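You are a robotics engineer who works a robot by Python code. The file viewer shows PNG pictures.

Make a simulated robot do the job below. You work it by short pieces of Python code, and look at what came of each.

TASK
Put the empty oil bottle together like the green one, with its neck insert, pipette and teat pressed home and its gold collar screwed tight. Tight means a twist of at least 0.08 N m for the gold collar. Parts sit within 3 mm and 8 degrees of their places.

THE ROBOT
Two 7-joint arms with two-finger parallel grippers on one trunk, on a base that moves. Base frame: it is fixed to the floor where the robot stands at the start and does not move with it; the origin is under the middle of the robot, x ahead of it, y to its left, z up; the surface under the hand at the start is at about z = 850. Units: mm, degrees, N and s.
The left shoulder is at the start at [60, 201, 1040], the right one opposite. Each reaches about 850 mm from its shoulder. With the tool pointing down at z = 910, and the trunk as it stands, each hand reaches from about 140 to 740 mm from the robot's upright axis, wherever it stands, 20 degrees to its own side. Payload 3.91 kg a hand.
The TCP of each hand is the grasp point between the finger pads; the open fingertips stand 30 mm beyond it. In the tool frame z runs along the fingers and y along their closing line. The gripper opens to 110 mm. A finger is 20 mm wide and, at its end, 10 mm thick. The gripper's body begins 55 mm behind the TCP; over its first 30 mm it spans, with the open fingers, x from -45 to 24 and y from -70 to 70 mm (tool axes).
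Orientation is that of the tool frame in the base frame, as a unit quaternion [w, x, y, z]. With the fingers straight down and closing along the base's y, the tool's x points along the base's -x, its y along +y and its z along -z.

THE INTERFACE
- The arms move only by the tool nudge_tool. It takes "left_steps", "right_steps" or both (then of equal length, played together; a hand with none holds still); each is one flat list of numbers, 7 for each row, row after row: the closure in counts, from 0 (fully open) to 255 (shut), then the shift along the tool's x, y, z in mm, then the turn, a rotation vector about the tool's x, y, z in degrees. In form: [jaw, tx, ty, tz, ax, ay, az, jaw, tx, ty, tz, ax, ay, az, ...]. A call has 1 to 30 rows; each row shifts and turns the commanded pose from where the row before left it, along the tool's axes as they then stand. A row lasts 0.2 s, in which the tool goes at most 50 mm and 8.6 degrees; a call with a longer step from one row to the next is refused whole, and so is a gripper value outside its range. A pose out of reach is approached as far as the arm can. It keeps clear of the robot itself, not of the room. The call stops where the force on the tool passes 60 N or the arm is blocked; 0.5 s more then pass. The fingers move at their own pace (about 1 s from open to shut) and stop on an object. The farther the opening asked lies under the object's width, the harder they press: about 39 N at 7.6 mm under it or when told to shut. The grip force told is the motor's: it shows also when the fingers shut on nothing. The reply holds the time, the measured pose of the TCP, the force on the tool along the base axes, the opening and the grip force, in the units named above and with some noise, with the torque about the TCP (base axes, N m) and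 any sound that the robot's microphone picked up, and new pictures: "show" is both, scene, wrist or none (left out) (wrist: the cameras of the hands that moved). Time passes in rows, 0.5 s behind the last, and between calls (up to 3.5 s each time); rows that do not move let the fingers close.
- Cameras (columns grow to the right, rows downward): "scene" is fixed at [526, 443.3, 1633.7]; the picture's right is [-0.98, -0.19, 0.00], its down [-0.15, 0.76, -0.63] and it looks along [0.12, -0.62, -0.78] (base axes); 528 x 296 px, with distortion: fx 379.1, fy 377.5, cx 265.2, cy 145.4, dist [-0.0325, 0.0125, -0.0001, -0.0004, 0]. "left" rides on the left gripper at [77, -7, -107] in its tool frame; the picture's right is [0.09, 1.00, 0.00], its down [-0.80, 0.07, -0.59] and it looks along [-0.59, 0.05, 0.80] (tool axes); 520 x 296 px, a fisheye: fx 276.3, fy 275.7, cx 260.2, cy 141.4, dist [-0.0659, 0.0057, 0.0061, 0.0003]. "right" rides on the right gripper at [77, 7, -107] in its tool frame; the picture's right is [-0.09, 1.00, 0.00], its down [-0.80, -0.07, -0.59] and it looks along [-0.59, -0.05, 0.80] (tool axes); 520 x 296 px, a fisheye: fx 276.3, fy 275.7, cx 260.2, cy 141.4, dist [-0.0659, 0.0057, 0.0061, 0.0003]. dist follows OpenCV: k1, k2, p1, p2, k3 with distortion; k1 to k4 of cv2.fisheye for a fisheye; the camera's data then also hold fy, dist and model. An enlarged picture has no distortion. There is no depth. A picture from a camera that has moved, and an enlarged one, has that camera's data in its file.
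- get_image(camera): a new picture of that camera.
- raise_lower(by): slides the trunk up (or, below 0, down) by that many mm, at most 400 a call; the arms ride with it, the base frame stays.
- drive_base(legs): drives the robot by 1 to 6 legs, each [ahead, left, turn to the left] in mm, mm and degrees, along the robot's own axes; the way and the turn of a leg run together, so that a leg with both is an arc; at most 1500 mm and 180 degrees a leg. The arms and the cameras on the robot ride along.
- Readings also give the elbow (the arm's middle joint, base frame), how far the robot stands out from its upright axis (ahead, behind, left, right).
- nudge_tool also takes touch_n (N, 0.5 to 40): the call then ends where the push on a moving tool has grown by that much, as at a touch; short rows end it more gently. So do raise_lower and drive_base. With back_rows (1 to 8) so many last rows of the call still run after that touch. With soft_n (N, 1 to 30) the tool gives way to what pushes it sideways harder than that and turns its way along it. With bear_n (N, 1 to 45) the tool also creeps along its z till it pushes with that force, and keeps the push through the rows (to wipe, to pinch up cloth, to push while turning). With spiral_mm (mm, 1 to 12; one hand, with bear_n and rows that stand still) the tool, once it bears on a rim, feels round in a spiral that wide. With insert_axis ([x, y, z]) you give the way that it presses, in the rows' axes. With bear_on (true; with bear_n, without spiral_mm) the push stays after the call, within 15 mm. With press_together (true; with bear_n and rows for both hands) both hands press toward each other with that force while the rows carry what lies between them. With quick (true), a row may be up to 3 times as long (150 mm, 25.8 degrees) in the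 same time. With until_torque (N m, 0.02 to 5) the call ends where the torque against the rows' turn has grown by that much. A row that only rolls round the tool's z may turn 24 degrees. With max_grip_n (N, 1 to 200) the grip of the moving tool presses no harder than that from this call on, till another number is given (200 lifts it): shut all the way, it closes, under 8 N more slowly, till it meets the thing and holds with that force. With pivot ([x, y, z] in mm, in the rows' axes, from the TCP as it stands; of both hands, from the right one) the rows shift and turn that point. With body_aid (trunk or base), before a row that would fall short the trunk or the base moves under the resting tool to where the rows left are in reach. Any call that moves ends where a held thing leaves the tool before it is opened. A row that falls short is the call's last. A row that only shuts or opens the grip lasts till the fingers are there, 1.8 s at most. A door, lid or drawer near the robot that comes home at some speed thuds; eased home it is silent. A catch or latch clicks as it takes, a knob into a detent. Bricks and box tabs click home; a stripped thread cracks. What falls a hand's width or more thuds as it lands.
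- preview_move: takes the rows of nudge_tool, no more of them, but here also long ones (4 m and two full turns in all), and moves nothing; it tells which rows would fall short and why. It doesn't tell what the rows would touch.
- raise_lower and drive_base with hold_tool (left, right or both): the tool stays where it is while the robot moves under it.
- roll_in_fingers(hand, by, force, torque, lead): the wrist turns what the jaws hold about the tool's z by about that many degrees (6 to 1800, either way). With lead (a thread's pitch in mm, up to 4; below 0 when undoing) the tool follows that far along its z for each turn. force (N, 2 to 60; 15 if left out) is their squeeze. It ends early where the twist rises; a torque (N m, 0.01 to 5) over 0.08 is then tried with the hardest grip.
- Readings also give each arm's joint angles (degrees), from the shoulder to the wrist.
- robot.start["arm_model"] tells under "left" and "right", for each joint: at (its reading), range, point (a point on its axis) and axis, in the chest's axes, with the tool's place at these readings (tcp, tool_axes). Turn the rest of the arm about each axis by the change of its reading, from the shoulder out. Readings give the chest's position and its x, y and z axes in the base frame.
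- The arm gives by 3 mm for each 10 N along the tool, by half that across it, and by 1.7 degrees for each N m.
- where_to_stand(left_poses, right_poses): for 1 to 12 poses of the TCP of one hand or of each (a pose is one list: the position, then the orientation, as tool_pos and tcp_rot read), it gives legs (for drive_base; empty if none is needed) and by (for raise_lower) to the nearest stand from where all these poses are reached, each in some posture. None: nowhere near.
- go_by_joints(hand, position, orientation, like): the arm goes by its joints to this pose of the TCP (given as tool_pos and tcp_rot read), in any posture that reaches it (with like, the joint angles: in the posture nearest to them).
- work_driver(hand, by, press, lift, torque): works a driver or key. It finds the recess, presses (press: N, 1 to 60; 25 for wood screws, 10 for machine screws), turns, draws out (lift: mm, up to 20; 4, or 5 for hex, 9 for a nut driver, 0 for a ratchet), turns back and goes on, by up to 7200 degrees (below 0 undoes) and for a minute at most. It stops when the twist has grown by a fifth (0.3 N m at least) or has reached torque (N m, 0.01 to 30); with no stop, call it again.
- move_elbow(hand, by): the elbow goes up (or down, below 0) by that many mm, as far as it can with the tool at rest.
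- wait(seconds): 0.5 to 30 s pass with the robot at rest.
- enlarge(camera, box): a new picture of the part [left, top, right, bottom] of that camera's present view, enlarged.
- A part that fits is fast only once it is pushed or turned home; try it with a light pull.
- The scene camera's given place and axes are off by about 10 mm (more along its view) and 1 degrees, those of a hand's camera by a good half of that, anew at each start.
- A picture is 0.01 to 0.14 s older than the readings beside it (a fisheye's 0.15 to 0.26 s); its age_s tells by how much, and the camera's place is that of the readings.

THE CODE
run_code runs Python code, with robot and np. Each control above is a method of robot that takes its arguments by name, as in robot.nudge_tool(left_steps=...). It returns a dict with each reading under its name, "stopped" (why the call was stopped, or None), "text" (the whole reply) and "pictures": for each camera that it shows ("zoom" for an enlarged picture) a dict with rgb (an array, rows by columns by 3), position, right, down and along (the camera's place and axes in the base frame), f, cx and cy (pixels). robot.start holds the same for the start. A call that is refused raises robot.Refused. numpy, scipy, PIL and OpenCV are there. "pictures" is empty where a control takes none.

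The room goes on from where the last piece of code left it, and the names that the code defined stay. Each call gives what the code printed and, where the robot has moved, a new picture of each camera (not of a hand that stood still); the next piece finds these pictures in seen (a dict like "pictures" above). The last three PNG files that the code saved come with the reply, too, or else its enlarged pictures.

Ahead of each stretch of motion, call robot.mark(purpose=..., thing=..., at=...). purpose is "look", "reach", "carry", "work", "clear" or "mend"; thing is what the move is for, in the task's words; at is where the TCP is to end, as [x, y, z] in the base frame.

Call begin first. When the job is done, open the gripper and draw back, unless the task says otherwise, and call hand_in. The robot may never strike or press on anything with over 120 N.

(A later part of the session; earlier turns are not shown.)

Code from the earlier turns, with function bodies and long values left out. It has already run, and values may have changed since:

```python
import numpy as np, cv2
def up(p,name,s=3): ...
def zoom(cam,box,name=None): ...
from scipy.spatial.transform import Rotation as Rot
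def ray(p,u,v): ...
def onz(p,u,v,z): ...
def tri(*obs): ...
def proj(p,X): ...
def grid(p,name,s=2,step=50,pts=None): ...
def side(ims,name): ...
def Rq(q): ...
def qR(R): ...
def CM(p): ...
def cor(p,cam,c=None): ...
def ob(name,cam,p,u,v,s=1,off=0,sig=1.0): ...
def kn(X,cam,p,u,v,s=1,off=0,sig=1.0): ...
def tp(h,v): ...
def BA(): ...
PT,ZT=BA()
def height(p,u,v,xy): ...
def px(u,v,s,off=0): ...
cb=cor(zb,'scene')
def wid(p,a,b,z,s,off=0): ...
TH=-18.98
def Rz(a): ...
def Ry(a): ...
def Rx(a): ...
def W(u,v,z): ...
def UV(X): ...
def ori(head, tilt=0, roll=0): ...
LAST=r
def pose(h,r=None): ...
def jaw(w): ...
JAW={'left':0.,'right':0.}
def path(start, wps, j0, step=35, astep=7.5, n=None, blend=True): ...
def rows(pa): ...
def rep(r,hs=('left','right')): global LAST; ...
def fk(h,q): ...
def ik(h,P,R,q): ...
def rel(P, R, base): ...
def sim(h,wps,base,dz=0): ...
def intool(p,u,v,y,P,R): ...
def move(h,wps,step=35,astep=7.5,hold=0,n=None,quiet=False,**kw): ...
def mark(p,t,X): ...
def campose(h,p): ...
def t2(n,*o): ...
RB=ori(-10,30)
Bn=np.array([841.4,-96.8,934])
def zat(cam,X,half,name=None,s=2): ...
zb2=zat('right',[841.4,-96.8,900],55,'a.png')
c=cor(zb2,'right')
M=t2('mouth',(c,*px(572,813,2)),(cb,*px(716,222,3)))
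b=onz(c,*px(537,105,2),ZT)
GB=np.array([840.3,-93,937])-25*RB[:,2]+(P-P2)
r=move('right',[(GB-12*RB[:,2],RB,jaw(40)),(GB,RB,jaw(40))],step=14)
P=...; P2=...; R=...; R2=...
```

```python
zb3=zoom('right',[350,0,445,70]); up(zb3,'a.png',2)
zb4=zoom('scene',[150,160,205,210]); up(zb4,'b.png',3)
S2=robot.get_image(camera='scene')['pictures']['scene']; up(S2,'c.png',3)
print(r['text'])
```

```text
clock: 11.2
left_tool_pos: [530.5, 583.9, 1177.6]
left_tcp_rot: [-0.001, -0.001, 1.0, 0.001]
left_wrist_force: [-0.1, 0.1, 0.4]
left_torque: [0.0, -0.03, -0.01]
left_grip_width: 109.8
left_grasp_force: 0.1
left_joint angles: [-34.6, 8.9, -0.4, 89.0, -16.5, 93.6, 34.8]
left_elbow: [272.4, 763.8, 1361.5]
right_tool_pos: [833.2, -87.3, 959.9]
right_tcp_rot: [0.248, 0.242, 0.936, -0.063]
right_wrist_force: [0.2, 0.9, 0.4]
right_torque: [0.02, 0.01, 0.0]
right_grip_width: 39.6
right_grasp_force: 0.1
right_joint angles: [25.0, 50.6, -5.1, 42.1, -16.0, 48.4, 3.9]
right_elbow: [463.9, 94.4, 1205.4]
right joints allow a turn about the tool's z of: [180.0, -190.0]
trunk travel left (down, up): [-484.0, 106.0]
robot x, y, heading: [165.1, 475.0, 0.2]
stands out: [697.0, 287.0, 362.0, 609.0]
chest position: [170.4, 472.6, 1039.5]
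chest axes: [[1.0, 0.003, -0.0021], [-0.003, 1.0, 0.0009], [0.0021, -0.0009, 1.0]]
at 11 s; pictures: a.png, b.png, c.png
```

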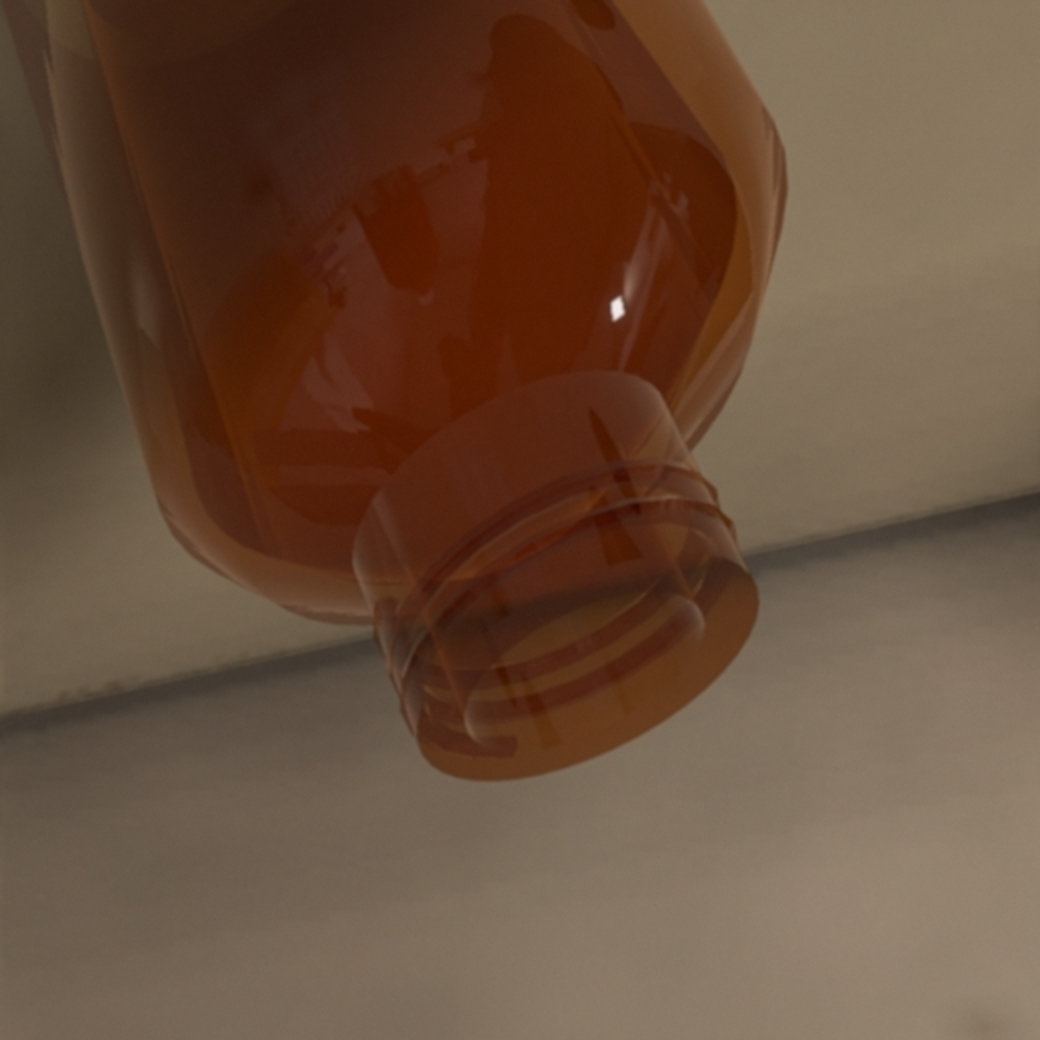

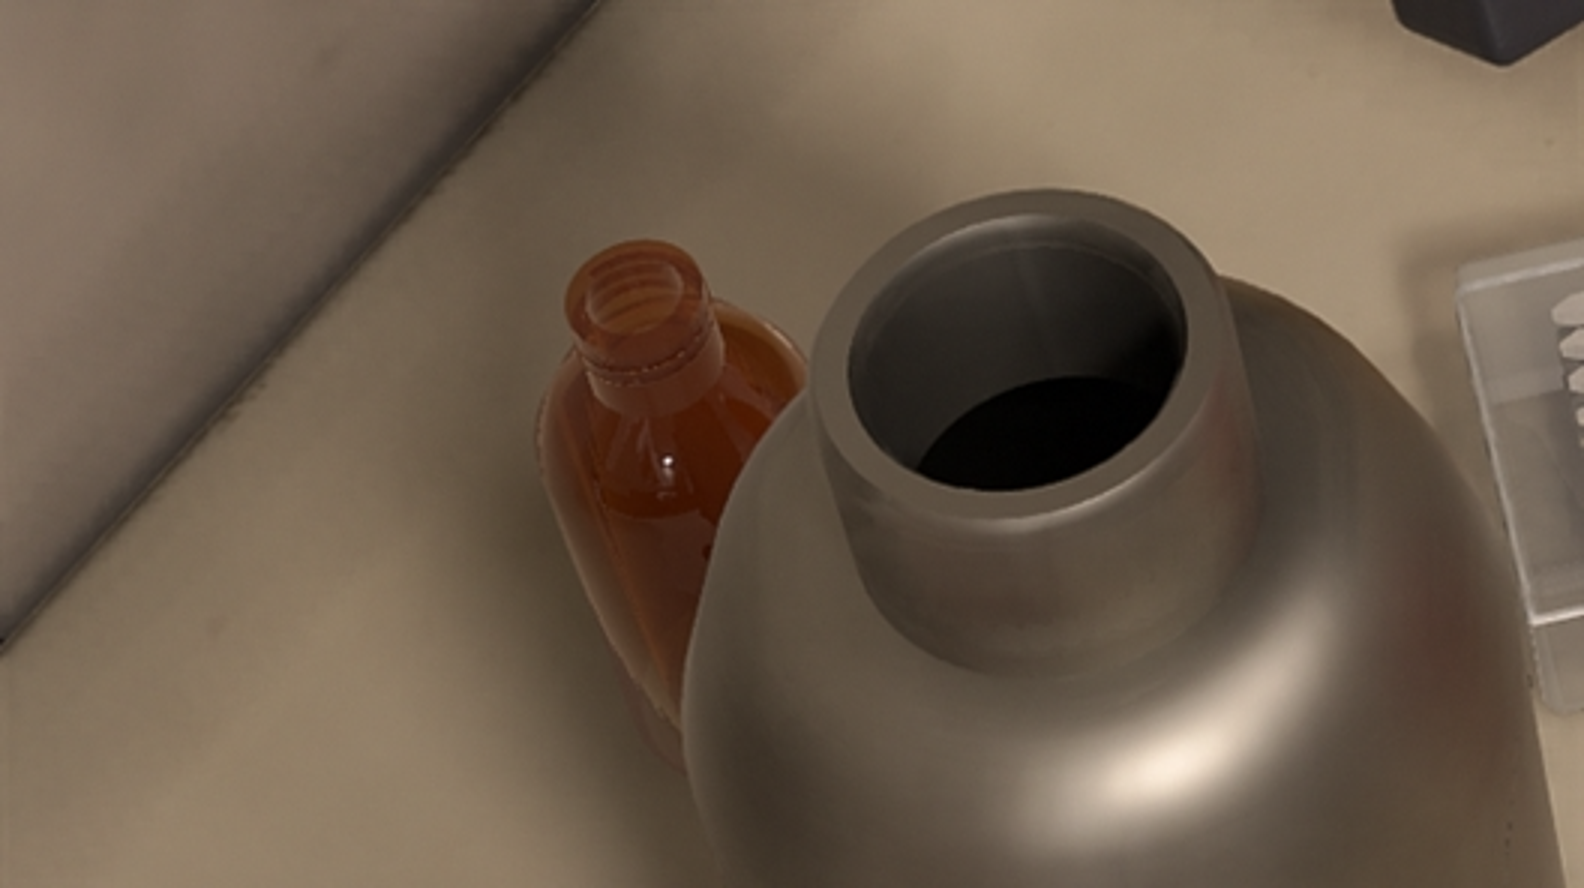

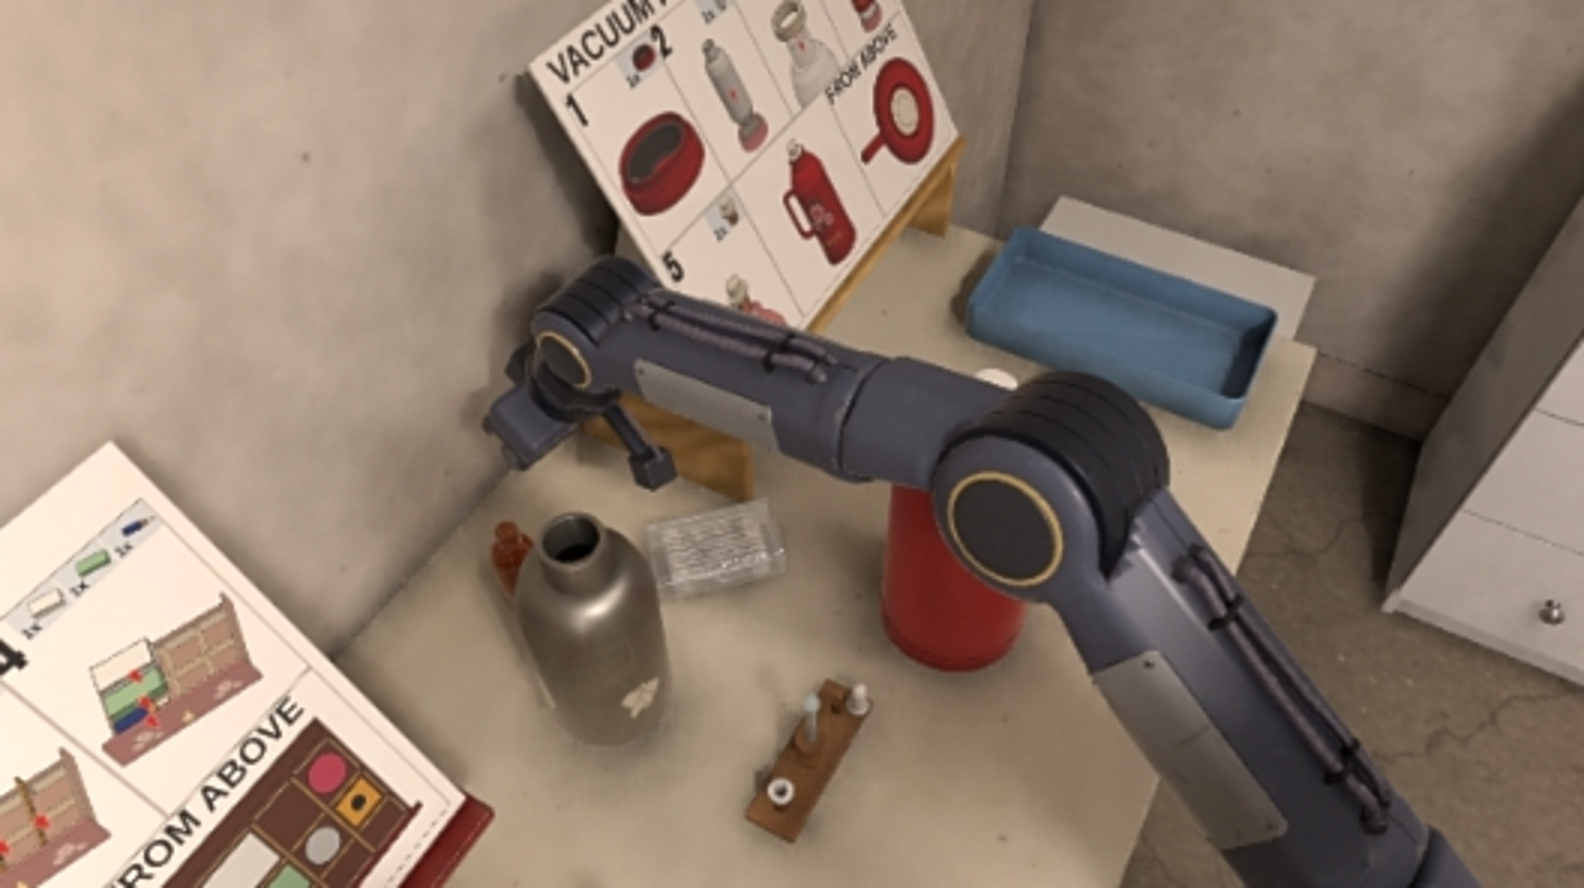

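```python
c=cor(zb3,'right');c4=cor(zb4,'scene')
M=t2('mouth',(c,*px(588,662,2)),(c4,*px(637,298,3)));print(M,UV(onz(c,*px(588,662,2),943.5)))
print('steel top scene',UV(onz(c4,*px(1018,352,3),1072)),wid(c4,(812,370),(1225,335),1072,3),'body r',wid(c4,(685,720),(1110,690),1010,3))
def handpts(P,R,w=40):
    pts=[]
    for x in(-26,24):
        for y in np.linspace(-70,70,9):
            for z in(-55,-80,-105): pts.append((x,y,z))
    for x in(35,65,100):
        for y in(-10,24):
            for z in(-105,-145): pts.append((x,y,z))
    for y in(-25,25):
        for z in(-58,-95): pts.append((-46,y,z))
    for a in np.radians(np.arange(0,360,30)):
        for z,rr in((-120,38),(-160,45),(-205,60)): pts.append((rr*np.cos(a),rr*np.sin(a),z))
    for x in(-10,10):
        for s in(-1,1):
            for z,t in((30,10),(0,14),(-45,24)): pts.append((x,s*(w/2+t),z))
    return (R@np.array(pts).T).T+P,pts
def clear(P,R,w=40):
    X,pts=handpts(P,R,w);U=(Rz(-TH)@X.T).T;out={}
    for n,cyl in dict(steel=[(670,317,48,1040),(670,317,24,1076)],flask=[(482,113,57,1065),(484,110,33,1095),(484,110,20,1115),(388,100,14,1035),(410,103,14,1035)],pip=[(518.5,282,6,951)],perf=[(440,414,29,892),(440,414,10,906)],green=[(524,481,19,974)]).items():
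        d=np.min([np.hypot(np.maximum(np.hypot(U[:,0]-a,U[:,1]-b)-rr,0),np.maximum(U[:,2]-h,0)) for a,b,rr,h in cyl],axis=0); out[n]=round(float(d.min()))
    return out
for hd in(0,15,25,35):
    for tl in(20,25,30):
        Rn=ori(hd,tl);G_=np.r_[M[:2],938]-25*Rn[:,2]
        ch=np.array(LAST['chest position']);q,e,pts=ik('right',G_-ch,Rn,LAST['right_joint angles'])
        print(hd,tl,clear(G_,Rn),np.round(q),np.round(UV(pts[3]+ch)),np.round(UV(pts[5]+ch)))
```

```text
mouth [789.26 268.3  939.07] [0.79, 0.79]
[833.61  -2.98 939.07] [782.82 265.2  943.5 ]
steel top scene [ 668.8  314.9 1072. ] 42.495998716330455 body r 46.56724186022787
0 20 {'steel': 0, 'flask': 156, 'pip': 147, 'perf': 253, 'green': 215} [ 19.  49.  -3.  47. -17.  58.   1.] [ 406.  264. 1221.] [ 710.  268. 1154.]
0 25 {'steel': 0, 'flask': 148, 'pip': 135, 'perf': 241, 'green': 208} [ 19.  45.  -4.  55. -18.  48.   2.] [ 394.  260. 1237.] [ 692.  268. 1146.]
0 30 {'steel': 0, 'flask': 142, 'pip': 124, 'perf': 230, 'green': 201} [ 19.  43.  -5.  62. -18.  39.   3.] [ 383.  256. 1249.] [ 674.  268. 1137.]
15 20 {'steel': 0, 'flask': 138, 'pip': 148, 'perf': 269, 'green': 236} [ 23.  49.   3.  44. -16.  60. -17.] [ 407.  246. 1212.] [ 713.  248. 1154.]
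15 25 {'steel': 0, 'flask': 128, 'pip': 136, 'perf': 259, 'green': 231} [ 25.  46.   4.  52. -15.  51. -17.] [ 394.  236. 1226.] [ 695.  243. 1146.]
15 30 {'steel': 0, 'flask': 119, 'pip': 126, 'perf': 250, 'green': 225} [ 26.  43.   5.  59. -14.  42. -18.] [ 383.  227. 1237.] [ 678.  239. 1137.]
25 20 {'steel': 0, 'flask': 135, 'pip': 157, 'perf': 285, 'green': 239} [ 26.  51.   7.  41. -15.  63. -28.] [ 410.  237. 1202.] [ 718.  235. 1154.]
25 25 {'steel': 0, 'flask': 125, 'pip': 147, 'perf': 277, 'green': 236} [ 28.  47.   9.  49. -13.  55. -30.] [ 397.  224. 1215.] [ 701.  227. 1146.]
25 30 {'steel': 0, 'flask': 116, 'pip': 139, 'perf': 270, 'green': 232} [ 31.  45.  11.  55. -11.  47. -31.] [ 385.  212. 1224.] [ 685.  220. 1137.]
35 20 {'steel': 0, 'flask': 133, 'pip': 172, 'perf': 287, 'green': 243} [ 28.  53.  11.  37. -15.  68. -40.] [ 415.  231. 1189.] [ 725.  223. 1154.]
35 25 {'steel': 0, 'flask': 123, 'pip': 164, 'perf': 282, 'green': 242} [ 31.  50.  13.  44. -12.  60. -41.] [ 402.  216. 1201.] [ 710.  213. 1146.]
35 30 {'steel': 0, 'flask': 114, 'pip': 158, 'perf': 278, 'green': 241} [ 34.  47.  15.  50. -10.  53. -44.] [ 391.  201. 1208.] [ 695.  202. 1137.]
at 11 s; pictures: none, as the robot has not moved
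```

```python
def boxpts(x0,x1,y0,y1,z0,z1,d=10):
    g=np.meshgrid(*[np.linspace(a,b,max(2,int(abs(b-a)/d)+1)) for a,b in((x0,x1),(y0,y1),(z0,z1))]);return np.array([a.ravel() for a in g]).T
HP=np.vstack([boxpts(-26,24,-70,70,-55,-106),boxpts(62,100,-10,24,-103,-142),boxpts(30,70,0,14,-115,-148),boxpts(-46,-26,-24,24,-58,-95)]+[[(rr*np.cos(a),rr*np.sin(a),z) for a in np.radians(np.arange(0,360,20))] for z,rr in((-110,38),(-135,40),(-160,45),(-205,60))])
def clear(P,R,w=40):
    pts=np.vstack([HP]+[boxpts(-10,10,s*w/2,s*(w/2+t),z0,z1) for s in(-1,1) for z0,z1,t in((30,0,10),(0,-40,14),(-40,-55,24))])
    U=(Rz(-TH)@((R@pts.T).T+P).T).T;out={}
    for n,cyl in dict(steel=[(669,316,47,1015),(669,316,40,1030),(669,316,30,1042),(669,316,22,1074)],flask=[(482,113,57,1060),(484,110,33,1095),(484,110,20,1115),(388,100,14,1035),(410,103,14,1035)],pip=[(518.5,282,6,951)],perf=[(440,414,29,892),(440,414,10,906)],green=[(524,481,19,974)]).items():
        out[n]=round(float(np.min([np.hypot(np.maximum(np.hypot(U[:,0]-a,U[:,1]-b)-rr,0),np.maximum(U[:,2]-h,0)) for a,b,rr,h in cyl])))
    out['wall']=round(881-U[:,0].max());out['table']=round(U[:,2].min()-ZT)
    E=np.vstack([np.linspace([680,103,968],[830,65,1200],30),np.linspace([675,108,963],[881,108,963],20)])
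    out['card']=round(np.linalg.norm(U[:,None]-E[None],axis=2).min())
    return out
Mn=W(788,268,940)
for hd in(10,20,30,45,60):
    for tl in(0,5,10,20):
        Rn=ori(hd,tl);G_=np.r_[Mn[:2],936]-25*Rn[:,2]
        ch=np.array(LAST['chest position'])+W(50,0,0);q,e,pts=ik('right',G_-ch,Rn,LAST['right_joint angles'])
        print(hd,tl,clear(G_,Rn),np.round(q),np.round(UV(pts[3]+ch)),round(e,3))
S2c=cor(S2,'scene')
print(seen.keys())
```

```text
10 0 {'steel': 23, 'flask': 188, 'pip': 197, 'perf': 306, 'green': 257, 'wall': 34, 'table': 80, 'card': 102} [ 19.  56.  -1.  31. -18.  86. -11.] [ 477.  273. 1188.] 0.0
10 5 {'steel': 19, 'flask': 177, 'pip': 183, 'perf': 294, 'green': 251, 'wall': 51, 'table': 79, 'card': 100} [ 20.  50.  -1.  42. -17.  76. -10.] [ 460.  262. 1214.] 0.0
10 10 {'steel': 15, 'flask': 164, 'pip': 169, 'perf': 283, 'green': 245, 'wall': 58, 'table': 78, 'card': 97} [ 20.  46.  -1.  51. -17.  67.  -9.] [ 445.  254. 1233.] 0.0
10 20 {'steel': 4, 'flask': 142, 'pip': 143, 'perf': 260, 'green': 233, 'wall': 74, 'table': 77, 'card': 92} [ 22.  39.  -0.  65. -16.  50.  -9.] [ 418.  240. 1260.] 0.0
20 0 {'steel': 26, 'flask': 186, 'pip': 199, 'perf': 311, 'green': 252, 'wall': 33, 'table': 80, 'card': 101} [ 20.  56.   1.  32. -20.  86. -20.] [ 477.  270. 1187.] 0.0
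20 5 {'steel': 19, 'flask': 174, 'pip': 186, 'perf': 304, 'green': 248, 'wall': 49, 'table': 79, 'card': 98} [ 21.  50.   2.  41. -19.  77. -20.] [ 461.  257. 1211.] 0.0
20 10 {'steel': 13, 'flask': 160, 'pip': 173, 'perf': 294, 'green': 244, 'wall': 56, 'table': 78, 'card': 94} [ 22.  46.   2.  50. -17.  68. -19.] [ 446.  246. 1229.] 0.0
20 20 {'steel': 0, 'flask': 135, 'pip': 149, 'perf': 275, 'green': 236, 'wall': 71, 'table': 77, 'card': 87} [ 25.  40.   4.  63. -15.  52. -21.] [ 419.  228. 1253.] 0.0
30 0 {'steel': 16, 'flask': 186, 'pip': 204, 'perf': 305, 'green': 250, 'wall': 34, 'table': 80, 'card': 102} [ 21.  56.   3.  32. -21.  86. -30.] [ 476.  267. 1186.] 0.001
30 5 {'steel': 10, 'flask': 174, 'pip': 193, 'perf': 300, 'green': 247, 'wall': 42, 'table': 79, 'card': 98} [ 22.  51.   4.  41. -20.  78. -29.] [ 461.  253. 1207.] 0.0
30 10 {'steel': 5, 'flask': 160, 'pip': 182, 'perf': 295, 'green': 244, 'wall': 48, 'table': 78, 'card': 94} [ 24.  47.   5.  48. -18.  70. -30.] [ 447.  240. 1223.] 0.0
30 20 {'steel': 0, 'flask': 134, 'pip': 162, 'perf': 285, 'green': 240, 'wall': 61, 'table': 77, 'card': 85} [ 29.  41.   8.  60. -14.  55. -33.] [ 422.  217. 1244.] 0.0
45 0 {'steel': 8, 'flask': 184, 'pip': 208, 'perf': 301, 'green': 252, 'wall': 25, 'table': 80, 'card': 102} [ 21.  56.   6.  31. -24.  87. -44.] [ 477.  264. 1184.] 0.0
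45 5 {'steel': 5, 'flask': 173, 'pip': 203, 'perf': 298, 'green': 251, 'wall': 30, 'table': 79, 'card': 93} [ 24.  52.   8.  39. -22.  80. -44.] [ 464.  247. 1200.] 0.0
45 10 {'steel': 3, 'flask': 160, 'pip': 197, 'perf': 294, 'green': 251, 'wall': 35, 'table': 78, 'card': 85} [ 26.  48.  10.  45. -19.  74. -45.] [ 452.  233. 1212.] 0.0
45 20 {'steel': 1, 'flask': 136, 'pip': 186, 'perf': 288, 'green': 250, 'wall': 46, 'table': 77, 'card': 69} [ 32.  44.  13.  55. -13.  62. -49.] [ 430.  205. 1228.] 0.0
60 0 {'steel': 10, 'flask': 192, 'pip': 202, 'perf': 303, 'green': 251, 'wall': 19, 'table': 80, 'card': 89} [ 22.  56.   9.  31. -27.  87. -58.] [ 477.  260. 1182.] 0.0
60 5 {'steel': 10, 'flask': 183, 'pip': 198, 'perf': 301, 'green': 252, 'wall': 23, 'table': 79, 'card': 78} [ 25.  53.  11.  36. -24.  82. -59.] [ 467.  244. 1192.] 0.0
60 10 {'steel': 10, 'flask': 173, 'pip': 194, 'perf': 300, 'green': 253, 'wall': 27, 'table': 78, 'card': 67} [ 28.  51.  13.  40. -20.  78. -61.] [ 458.  229. 1199.] 0.0
60 20 {'steel': 10, 'flask': 156, 'pip': 187, 'perf': 297, 'green': 256, 'wall': 34, 'table': 77, 'card': 45} [ 34.  47.  17.  47. -13.  71. -65.] [ 442.  200. 1207.] 0.0
dict_keys(['scene', 'right', 'left'])
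at 11 s; pictures: none, as the robot has not moved
```

```python
RB=ori(12,3); GB=np.r_[Mn[:2],935]-25*RB[:,2]
wp=[(W(808,222,995),ori(0,12),jaw(42)),(GB-32*RB[:,2],RB,jaw(42))]
for P,R,_ in path(pose('right'),wp,0,25,6): print(np.round(UV(P)),clear(P,R))
mark('mend','empty oil bottle',GB)
d=W(50,0,0)
r=robot.drive_base(legs=[[float(d[0]),float(d[1]),0]],hold_tool='right');rep(r,('right',));print(UV(list(r['robot x, y, heading'][:2])+[0]),UV(r['right_elbow']))
if not r['stopped'] and min(min(clear(P,R).values()) for P,R,_ in path(pose('right'),wp,0,25,6))>15:
    r=move('right',wp,step=25,astep=6);print('elbow',UV(r['right_elbow']))
    zb5=zat('right',Mn,60,'a.png')
```

```text
[816. 188. 960.] {'steel': 32, 'flask': 143, 'pip': 169, 'perf': 293, 'green': 268, 'wall': 36, 'table': 78, 'card': 39}
[814. 198. 970.] {'steel': 33, 'flask': 148, 'pip': 180, 'perf': 301, 'green': 274, 'wall': 42, 'table': 87, 'card': 48}
[811. 208. 980.] {'steel': 39, 'flask': 155, 'pip': 190, 'perf': 310, 'green': 278, 'wall': 44, 'table': 97, 'card': 56}
[808. 219. 989.] {'steel': 47, 'flask': 166, 'pip': 201, 'perf': 320, 'green': 282, 'wall': 42, 'table': 106, 'card': 65}
[802. 233. 993.] {'steel': 45, 'flask': 173, 'pip': 206, 'perf': 323, 'green': 281, 'wall': 42, 'table': 111, 'card': 78}
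[794. 250. 993.] {'steel': 37, 'flask': 177, 'pip': 206, 'perf': 321, 'green': 275, 'wall': 45, 'table': 111, 'card': 93}
[785. 267. 992.] {'steel': 30, 'flask': 182, 'pip': 207, 'perf': 318, 'green': 258, 'wall': 47, 'table': 110, 'card': 110}
stopped: stopped in leg 1: the robot was blocked (the scanner: something stands in the base's way); the commanded pose is now the measured one
  clock: 14.3
  right_tool_pos: [833.5, -86.5, 960.6]
  right_tcp_rot: [0.248, 0.241, 0.936, -0.063]
  right_wrist_force: [-0.3, -0.2, -0.9]
  right_torque: [0.04, -0.01, -0.02]
  right_grip_width: 39.6
  right_grasp_force: 0.1
  right_joint angles: [24.4, 43.9, -6.1, 54.6, -16.7, 42.6, 5.3]
  right_elbow: [471.8, 93.5, 1236.5]
  robot x, y, heading: [200.6, 459.6, 0.1]
  stops so far: 1
  stopped in leg 1: the robot was blocked (the scanner: something stands in the base's way); the commanded pose is now the measured one
[ 40.21 499.86   0.  ] [ 415.74  241.86 1236.5 ]
at 14 s; pictures: scene, left
```

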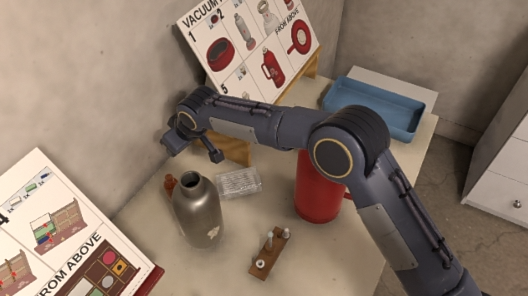

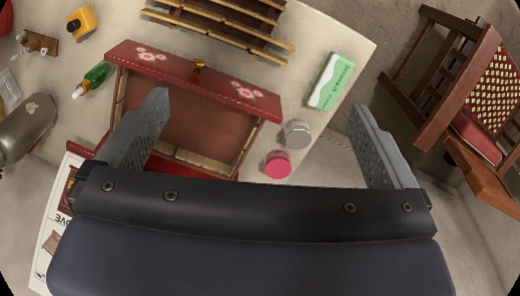

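```python
RB=ori(12,4); GB=np.r_[Mn[:2],935]-25*RB[:,2]
wp=[(W(803,222,992),ori(0,14),jaw(42)),(GB-28*RB[:,2],RB,jaw(42))]
def prev(h,wps,**k): 
    t=robot.preview_move(**{h+'_steps':rows(path(pose(h),wps,JAW[h],**k))})['text'];print(t);return t.startswith('every row is in reach')
ok=prev('right',wp+[(GB,RB)],step=25,astep=6)
ch=np.array(LAST['chest position']);print(ik('right',wp[1][0]-ch,RB,LAST['right_joint angles'])[:2],clear(GB,RB))
if ok:
    mark('reach','empty oil bottle',GB)
    r=move('right',wp,step=25,astep=6);print('elbow',UV(r['right_elbow']))
    zb5=zat('right',Mn,60,'a.png')
```

```text
every row is in reach
(array([ 19.32,  56.49,   0.62,  25.18, -18.5 ,  87.64, -13.71]), np.float64(0.0009060304734476336)) {'steel': 22, 'flask': 178, 'pip': 185, 'perf': 298, 'green': 251, 'wall': 49, 'table': 78, 'card': 99}
stopped: None
  clock: 16.0
  right_tool_pos: [826.7, -4.0, 989.0]
  right_tcp_rot: [0.037, 0.058, 0.998, -0.002]
  right_wrist_force: [0.8, 0.6, 1.3]
  right_torque: [0.02, 0.06, 0.01]
  right_grip_width: 39.6
  right_grasp_force: 0.1
  right_joint angles: [19.2, 54.1, -1.6, 28.8, -16.5, 85.8, -14.2]
  right_elbow: [518.2, 112.7, 1194.5]
  right joints allow a turn about the tool's z of: [190.0, -160.0]
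  robot x, y, heading: [200.7, 459.6, 0.1]
  stops so far: 1
  uv [783.06 265.09 989.  ] err [-1.95 -1.59  1.13] ang [-0.01 -0.25  0.33]
elbow [ 453.37  275.11 1194.5 ]
at 16 s; pictures: scene, right, a.png
```

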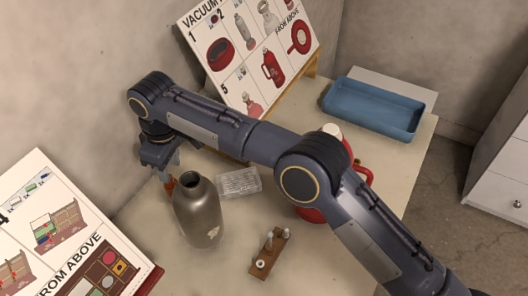

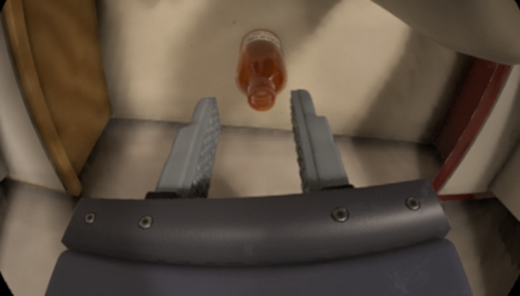

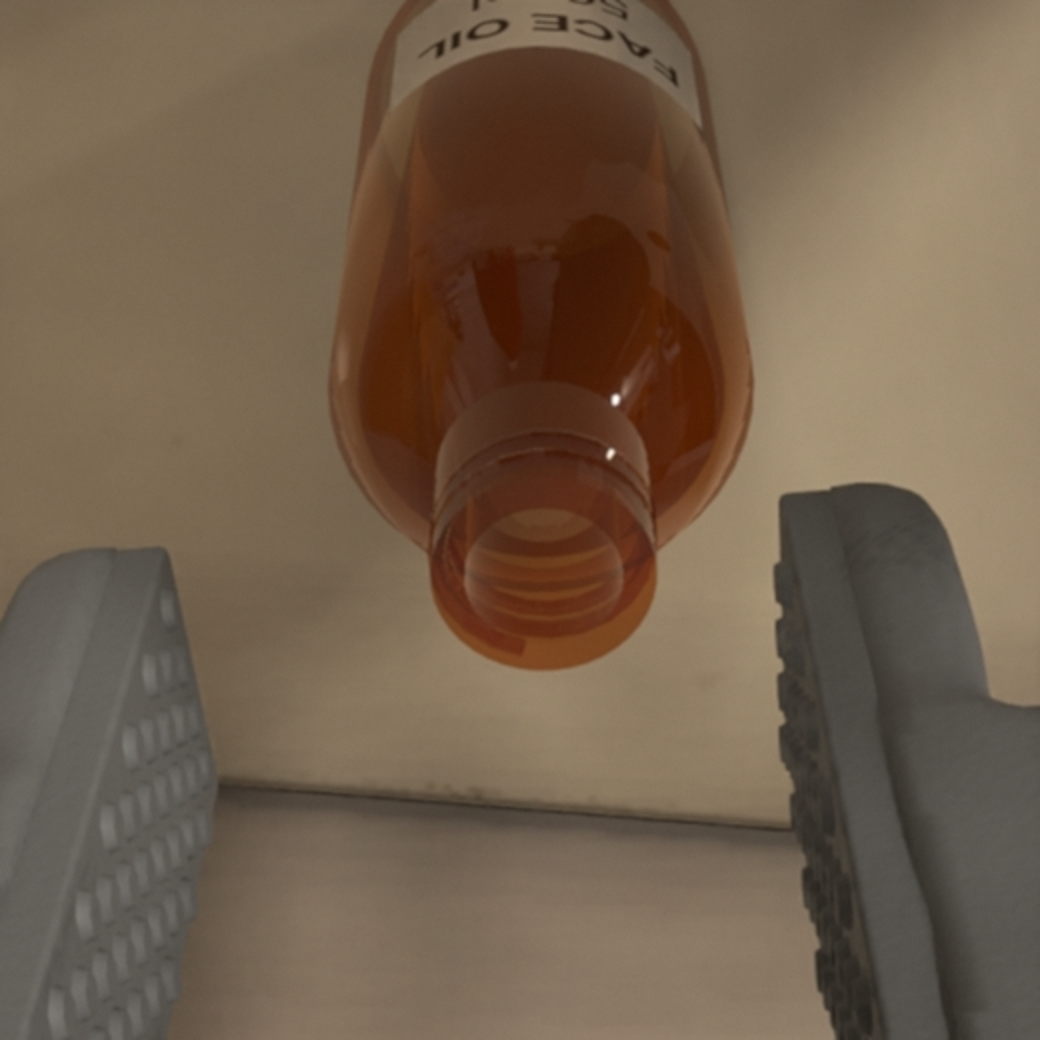

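```python
c=cor(zb5,'right');P,R=pose('right');P2,R2=campose('right',zb5)
M=t2('mouth',(c,*px(544,572,2)),(c4,*px(637,298,3)),(cor(zb3,'right'),*px(588,662,2)))
M=onz(c,*px(544,572,2),940.5)
print(M,'in tool',R2.T@(M-P2),'dia',wid(c,(431,570),(657,574),940.5,2),P2-P)
GB=M-[0,0,7]-25*RB[:,2]+(P-P2)
print(GB-P,clear(GB,RB))
assert np.linalg.norm((GB-P)[:2])<9
r=move('right',[(GB,RB,jaw(32))],step=10)
z=zat('right',M,60,'a.png')
```

```text
mouth [789.67 268.91 939.21] [1.23, 0.96, 1.11]
[834.53  -1.67 940.5 ] in tool [-4.5   3.61 48.37] dia 17.280499352271438 [-0.7  -0.22 -0.61]
[  6.8    2.76 -29.95] {'steel': 20, 'flask': 182, 'pip': 186, 'perf': 298, 'green': 252, 'wall': 46, 'table': 77, 'card': 101}
stopped: None
  clock: 17.1
  right_tool_pos: [835.1, 2.0, 958.7]
  right_tcp_rot: [0.031, 0.063, 0.998, -0.003]
  right_wrist_force: [-0.5, 0.5, 0.1]
  right_torque: [0.0, 0.0, -0.05]
  right_grip_width: 31.7
  right_grasp_force: 0.0
  right_joint angles: [19.5, 57.2, -1.9, 28.2, -16.5, 83.8, -13.2]
  right_elbow: [527.7, 110.8, 1180.2]
  right joints allow a turn about the tool's z of: [190.0, -160.0]
  robot x, y, heading: [200.7, 459.5, 0.1]
  stops so far: 1
  uv [789.05 273.5  958.7 ] err [ 1.6   3.24 -0.35] ang [-0.06  0.45 -0.25]
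at 17 s; pictures: scene, right, a.png
```

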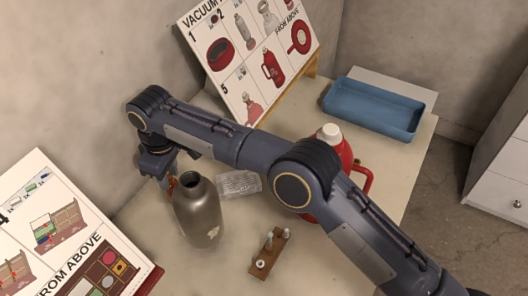

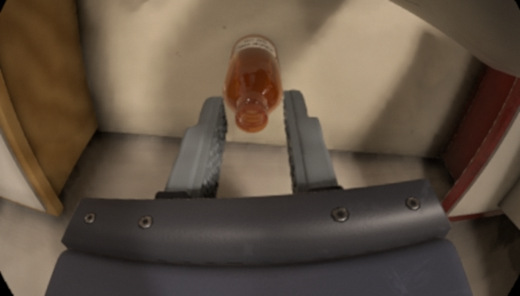

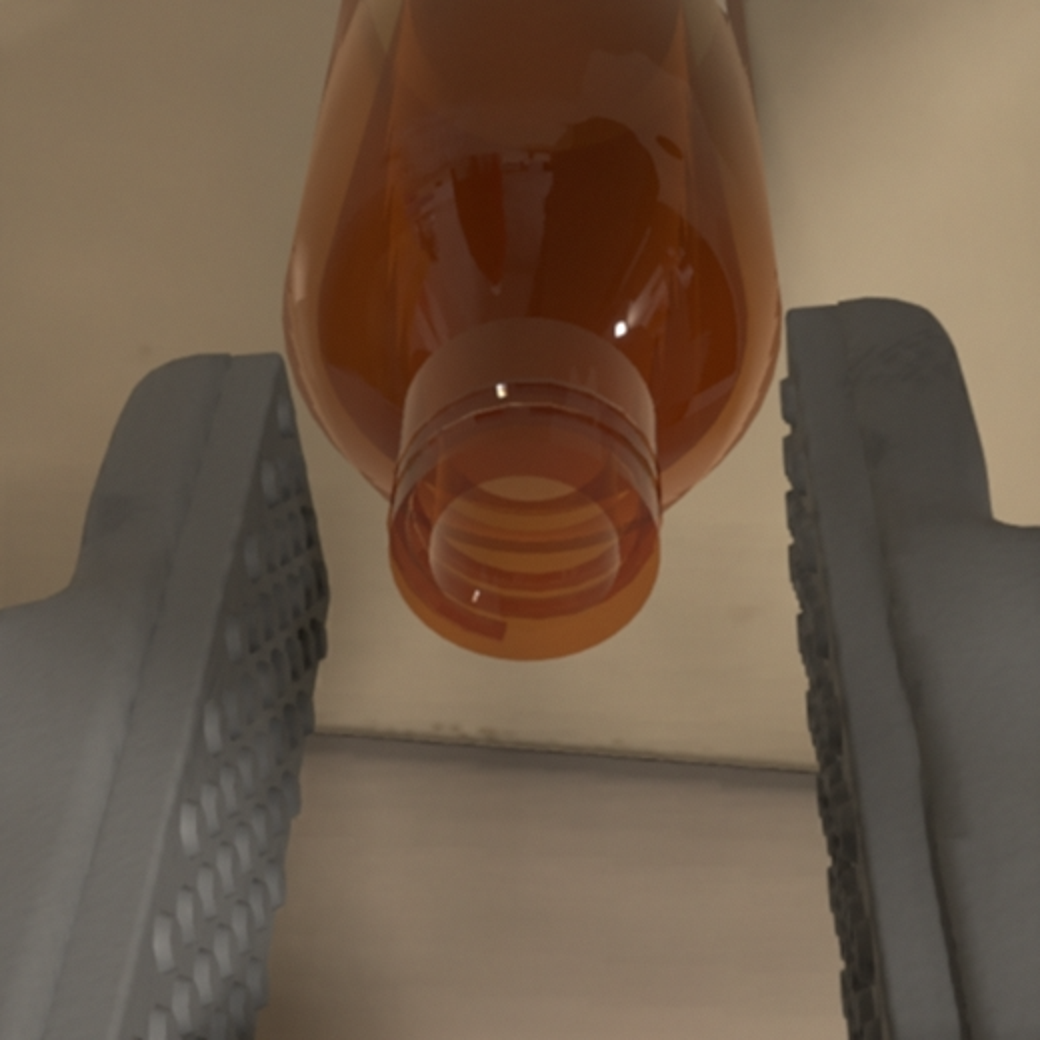

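```python
def grip(h,j,n=1,shift=(0,0,0),**kw):
    r=robot.nudge_tool(**{h+'_steps':[int(j),*[float(s) for s in shift],0,0,0]+[int(j),0,0,0,0,0,0]*(n-1)},**kw);JAW[h]=j;rep(r,(h,));return r
c=cor(z,'right');P2,R2=campose('right',z);M=onz(c,*px(524,548,2),940);m=R2.T@(M-P2);print(m,wid(c,(389,546),(660,550),940,2))
r=robot.nudge_tool(right_steps=[int(JAW['right']),0,float(m[1])*.7,0,0,0,0, 255,0,0,0,0,0,0],max_grip_n=22);JAW['right']=255;rep(r,('right',))
ZG=pose('right')[0][2];RG=pose('right')[1]
wp=[(W(787,266,990),RG),(W(745,218,1058),RG),(W(660,212,1100),RG),(W(535,300,1105),Rz(8)@RG)]
for P,R,_ in path(pose('right'),wp,0,30,6): print(np.round(UV(P)),clear(P,R,18), 'bottle-steel',round(np.hypot(*(UV(P)[:2]+[5,0]-[669,316]))-47-19))
prev('right',wp,step=30)
```

```text
[-0.74 -1.52 19.99] 17.304005324261926
stopped: None
  clock: 18.7
  right_tool_pos: [834.3, -0.5, 959.4]
  right_tcp_rot: [0.034, 0.064, 0.997, -0.003]
  right_wrist_force: [0.1, 0.4, 0.0]
  right_torque: [-0.03, -0.01, 0.02]
  right_grip_width: 16.5
  right_grasp_force: 23.2
  right_joint angles: [19.6, 57.1, -1.9, 28.5, -16.4, 83.4, -13.4]
  right_elbow: [525.9, 113.5, 1181.6]
  right joints allow a turn about the tool's z of: [190.0, -160.0]
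  robot x, y, heading: [200.6, 459.5, 0.1]
  stops so far: 1
[789. 271. 959.] {'steel': 20, 'flask': 183, 'pip': 187, 'perf': 298, 'green': 252, 'wall': 46, 'table': 78, 'card': 102} bottle-steel 67
[785. 265. 986.] {'steel': 29, 'flask': 178, 'pip': 201, 'perf': 313, 'green': 258, 'wall': 50, 'table': 105, 'card': 107} bottle-steel 66
[ 775.  252. 1009.] {'steel': 40, 'flask': 168, 'pip': 210, 'perf': 326, 'green': 263, 'wall': 60, 'table': 127, 'card': 93} bottle-steel 62
[ 762.  238. 1030.] {'steel': 33, 'flask': 158, 'pip': 221, 'perf': 334, 'green': 271, 'wall': 73, 'table': 148, 'card': 79} bottle-steel 60
[ 748.  225. 1050.] {'steel': 38, 'flask': 152, 'pip': 226, 'perf': 338, 'green': 278, 'wall': 87, 'table': 168, 'card': 72} bottle-steel 58
[ 727.  218. 1066.] {'steel': 48, 'flask': 144, 'pip': 214, 'perf': 332, 'green': 279, 'wall': 108, 'table': 184, 'card': 75} bottle-steel 51
[ 702.  215. 1079.] {'steel': 50, 'flask': 131, 'pip': 199, 'perf': 322, 'green': 276, 'wall': 133, 'table': 197, 'card': 83} bottle-steel 42
[ 677.  214. 1091.] {'steel': 53, 'flask': 120, 'pip': 185, 'perf': 311, 'green': 273, 'wall': 158, 'table': 209, 'card': 99} bottle-steel 36
[ 652.  220. 1099.] {'steel': 53, 'flask': 114, 'pip': 171, 'perf': 297, 'green': 266, 'wall': 183, 'table': 217, 'card': 121} bottle-steel 31
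[ 629.  234. 1101.] {'steel': 47, 'flask': 114, 'pip': 154, 'perf': 277, 'green': 249, 'wall': 206, 'table': 219, 'card': 145} bottle-steel 23
[ 605.  251. 1102.] {'steel': 50, 'flask': 112, 'pip': 139, 'perf': 256, 'green': 228, 'wall': 229, 'table': 220, 'card': 169} bottle-steel 22
[ 582.  267. 1103.] {'steel': 63, 'flask': 109, 'pip': 129, 'perf': 238, 'green': 209, 'wall': 252, 'table': 221, 'card': 194} bottle-steel 30
[ 558.  284. 1104.] {'steel': 78, 'flask': 108, 'pip': 125, 'perf': 221, 'green': 190, 'wall': 275, 'table': 222, 'card': 218} bottle-steel 44
[ 535.  300. 1105.] {'steel': 92, 'flask': 111, 'pip': 124, 'perf': 206, 'green': 174, 'wall': 298, 'table': 223, 'card': 243} bottle-steel 64
every row is in reach
at 19 s; pictures: scene, right
```

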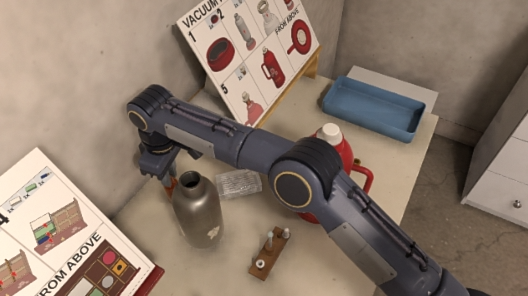

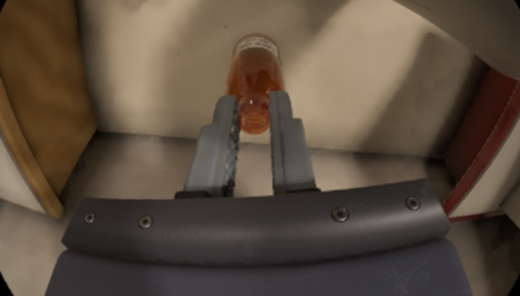

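```python
mark('carry','empty oil bottle',W(385,275,ZG))
wp=[(W(787,266,990),RG),(W(745,215,1058),RG),(W(640,205,1100),RG),(W(535,298,1105),Rz(8)@RG)]
assert min(min(clear(P,R,18).values()) for P,R,_ in path(pose('right'),wp,0,30,6))>15
r=move('right',wp,step=30)
if not r['stopped'] and r['right_grip_width']>14:
    d=W(-150,-25,0)
    r=robot.drive_base(legs=[[float(d[0]),float(d[1]),0]]);rep(r);print(UV(list(r['robot x, y, heading'][:2])+[0]),UV(pose('right')[0]),UV(pose('left')[0]))
    zr4=zoom('right',[170,0,350,180]);up(zr4,'a.png',2)
    zl4=zoom('left',[0,0,200,200]);up(zl4,'b.png',2)
```

```text
stopped: None
  clock: 21.8
  right_tool_pos: [604.5, 109.4, 1103.5]
  right_tcp_rot: [0.034, -0.006, 0.999, 0.0]
  right_wrist_force: [-0.3, 0.0, -0.1]
  right_torque: [0.02, -0.03, 0.01]
  right_grip_width: 16.5
  right_grasp_force: 23.1
  right_joint angles: [11.2, 4.0, 2.2, 91.8, -19.7, 77.6, -7.0]
  right_elbow: [282.2, 144.0, 1357.7]
  right joints allow a turn about the tool's z of: [180.0, -160.0]
  robot x, y, heading: [200.6, 459.6, 0.1]
  stops so far: 1
  uv [ 536.05  300.06 1103.5 ] err [ 1.67  1.6  -1.5 ] ang [0.07 0.01 0.04]
stopped: None
  clock: 23.2
  left_tool_pos: [413.7, 600.8, 1176.3]
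  left_tcp_rot: [-0.001, -0.001, 1.0, 0.001]
  left_wrist_force: [0.4, -0.1, -0.1]
  left_torque: [-0.02, 0.03, -0.01]
  left_grip_width: 109.8
  left_grasp_force: 0.0
  left_joint angles: [-34.5, 9.1, -0.5, 88.8, -16.5, 93.5, 34.7]
  left_elbow: [153.1, 776.8, 1362.7]
  right_tool_pos: [459.8, 131.5, 1102.7]
  right_tcp_rot: [0.031, -0.006, 1.0, 0.0]
  right_wrist_force: [0.0, -0.5, -1.3]
  right_torque: [0.02, 0.02, -0.04]
  right_grip_width: 16.5
  right_grasp_force: 22.7
  right_joint angles: [11.2, 4.2, 2.2, 91.5, -19.8, 77.9, -7.0]
  right_elbow: [137.6, 169.9, 1355.4]
  robot x, y, heading: [49.1, 485.5, 0.2]
  stops so far: 1
[-111.47  475.07    0.  ] [ 392.03  273.9  1102.7 ] [ 195.8   702.69 1176.3 ]
at 23 s; pictures: scene, right, left, a.png, b.png
```

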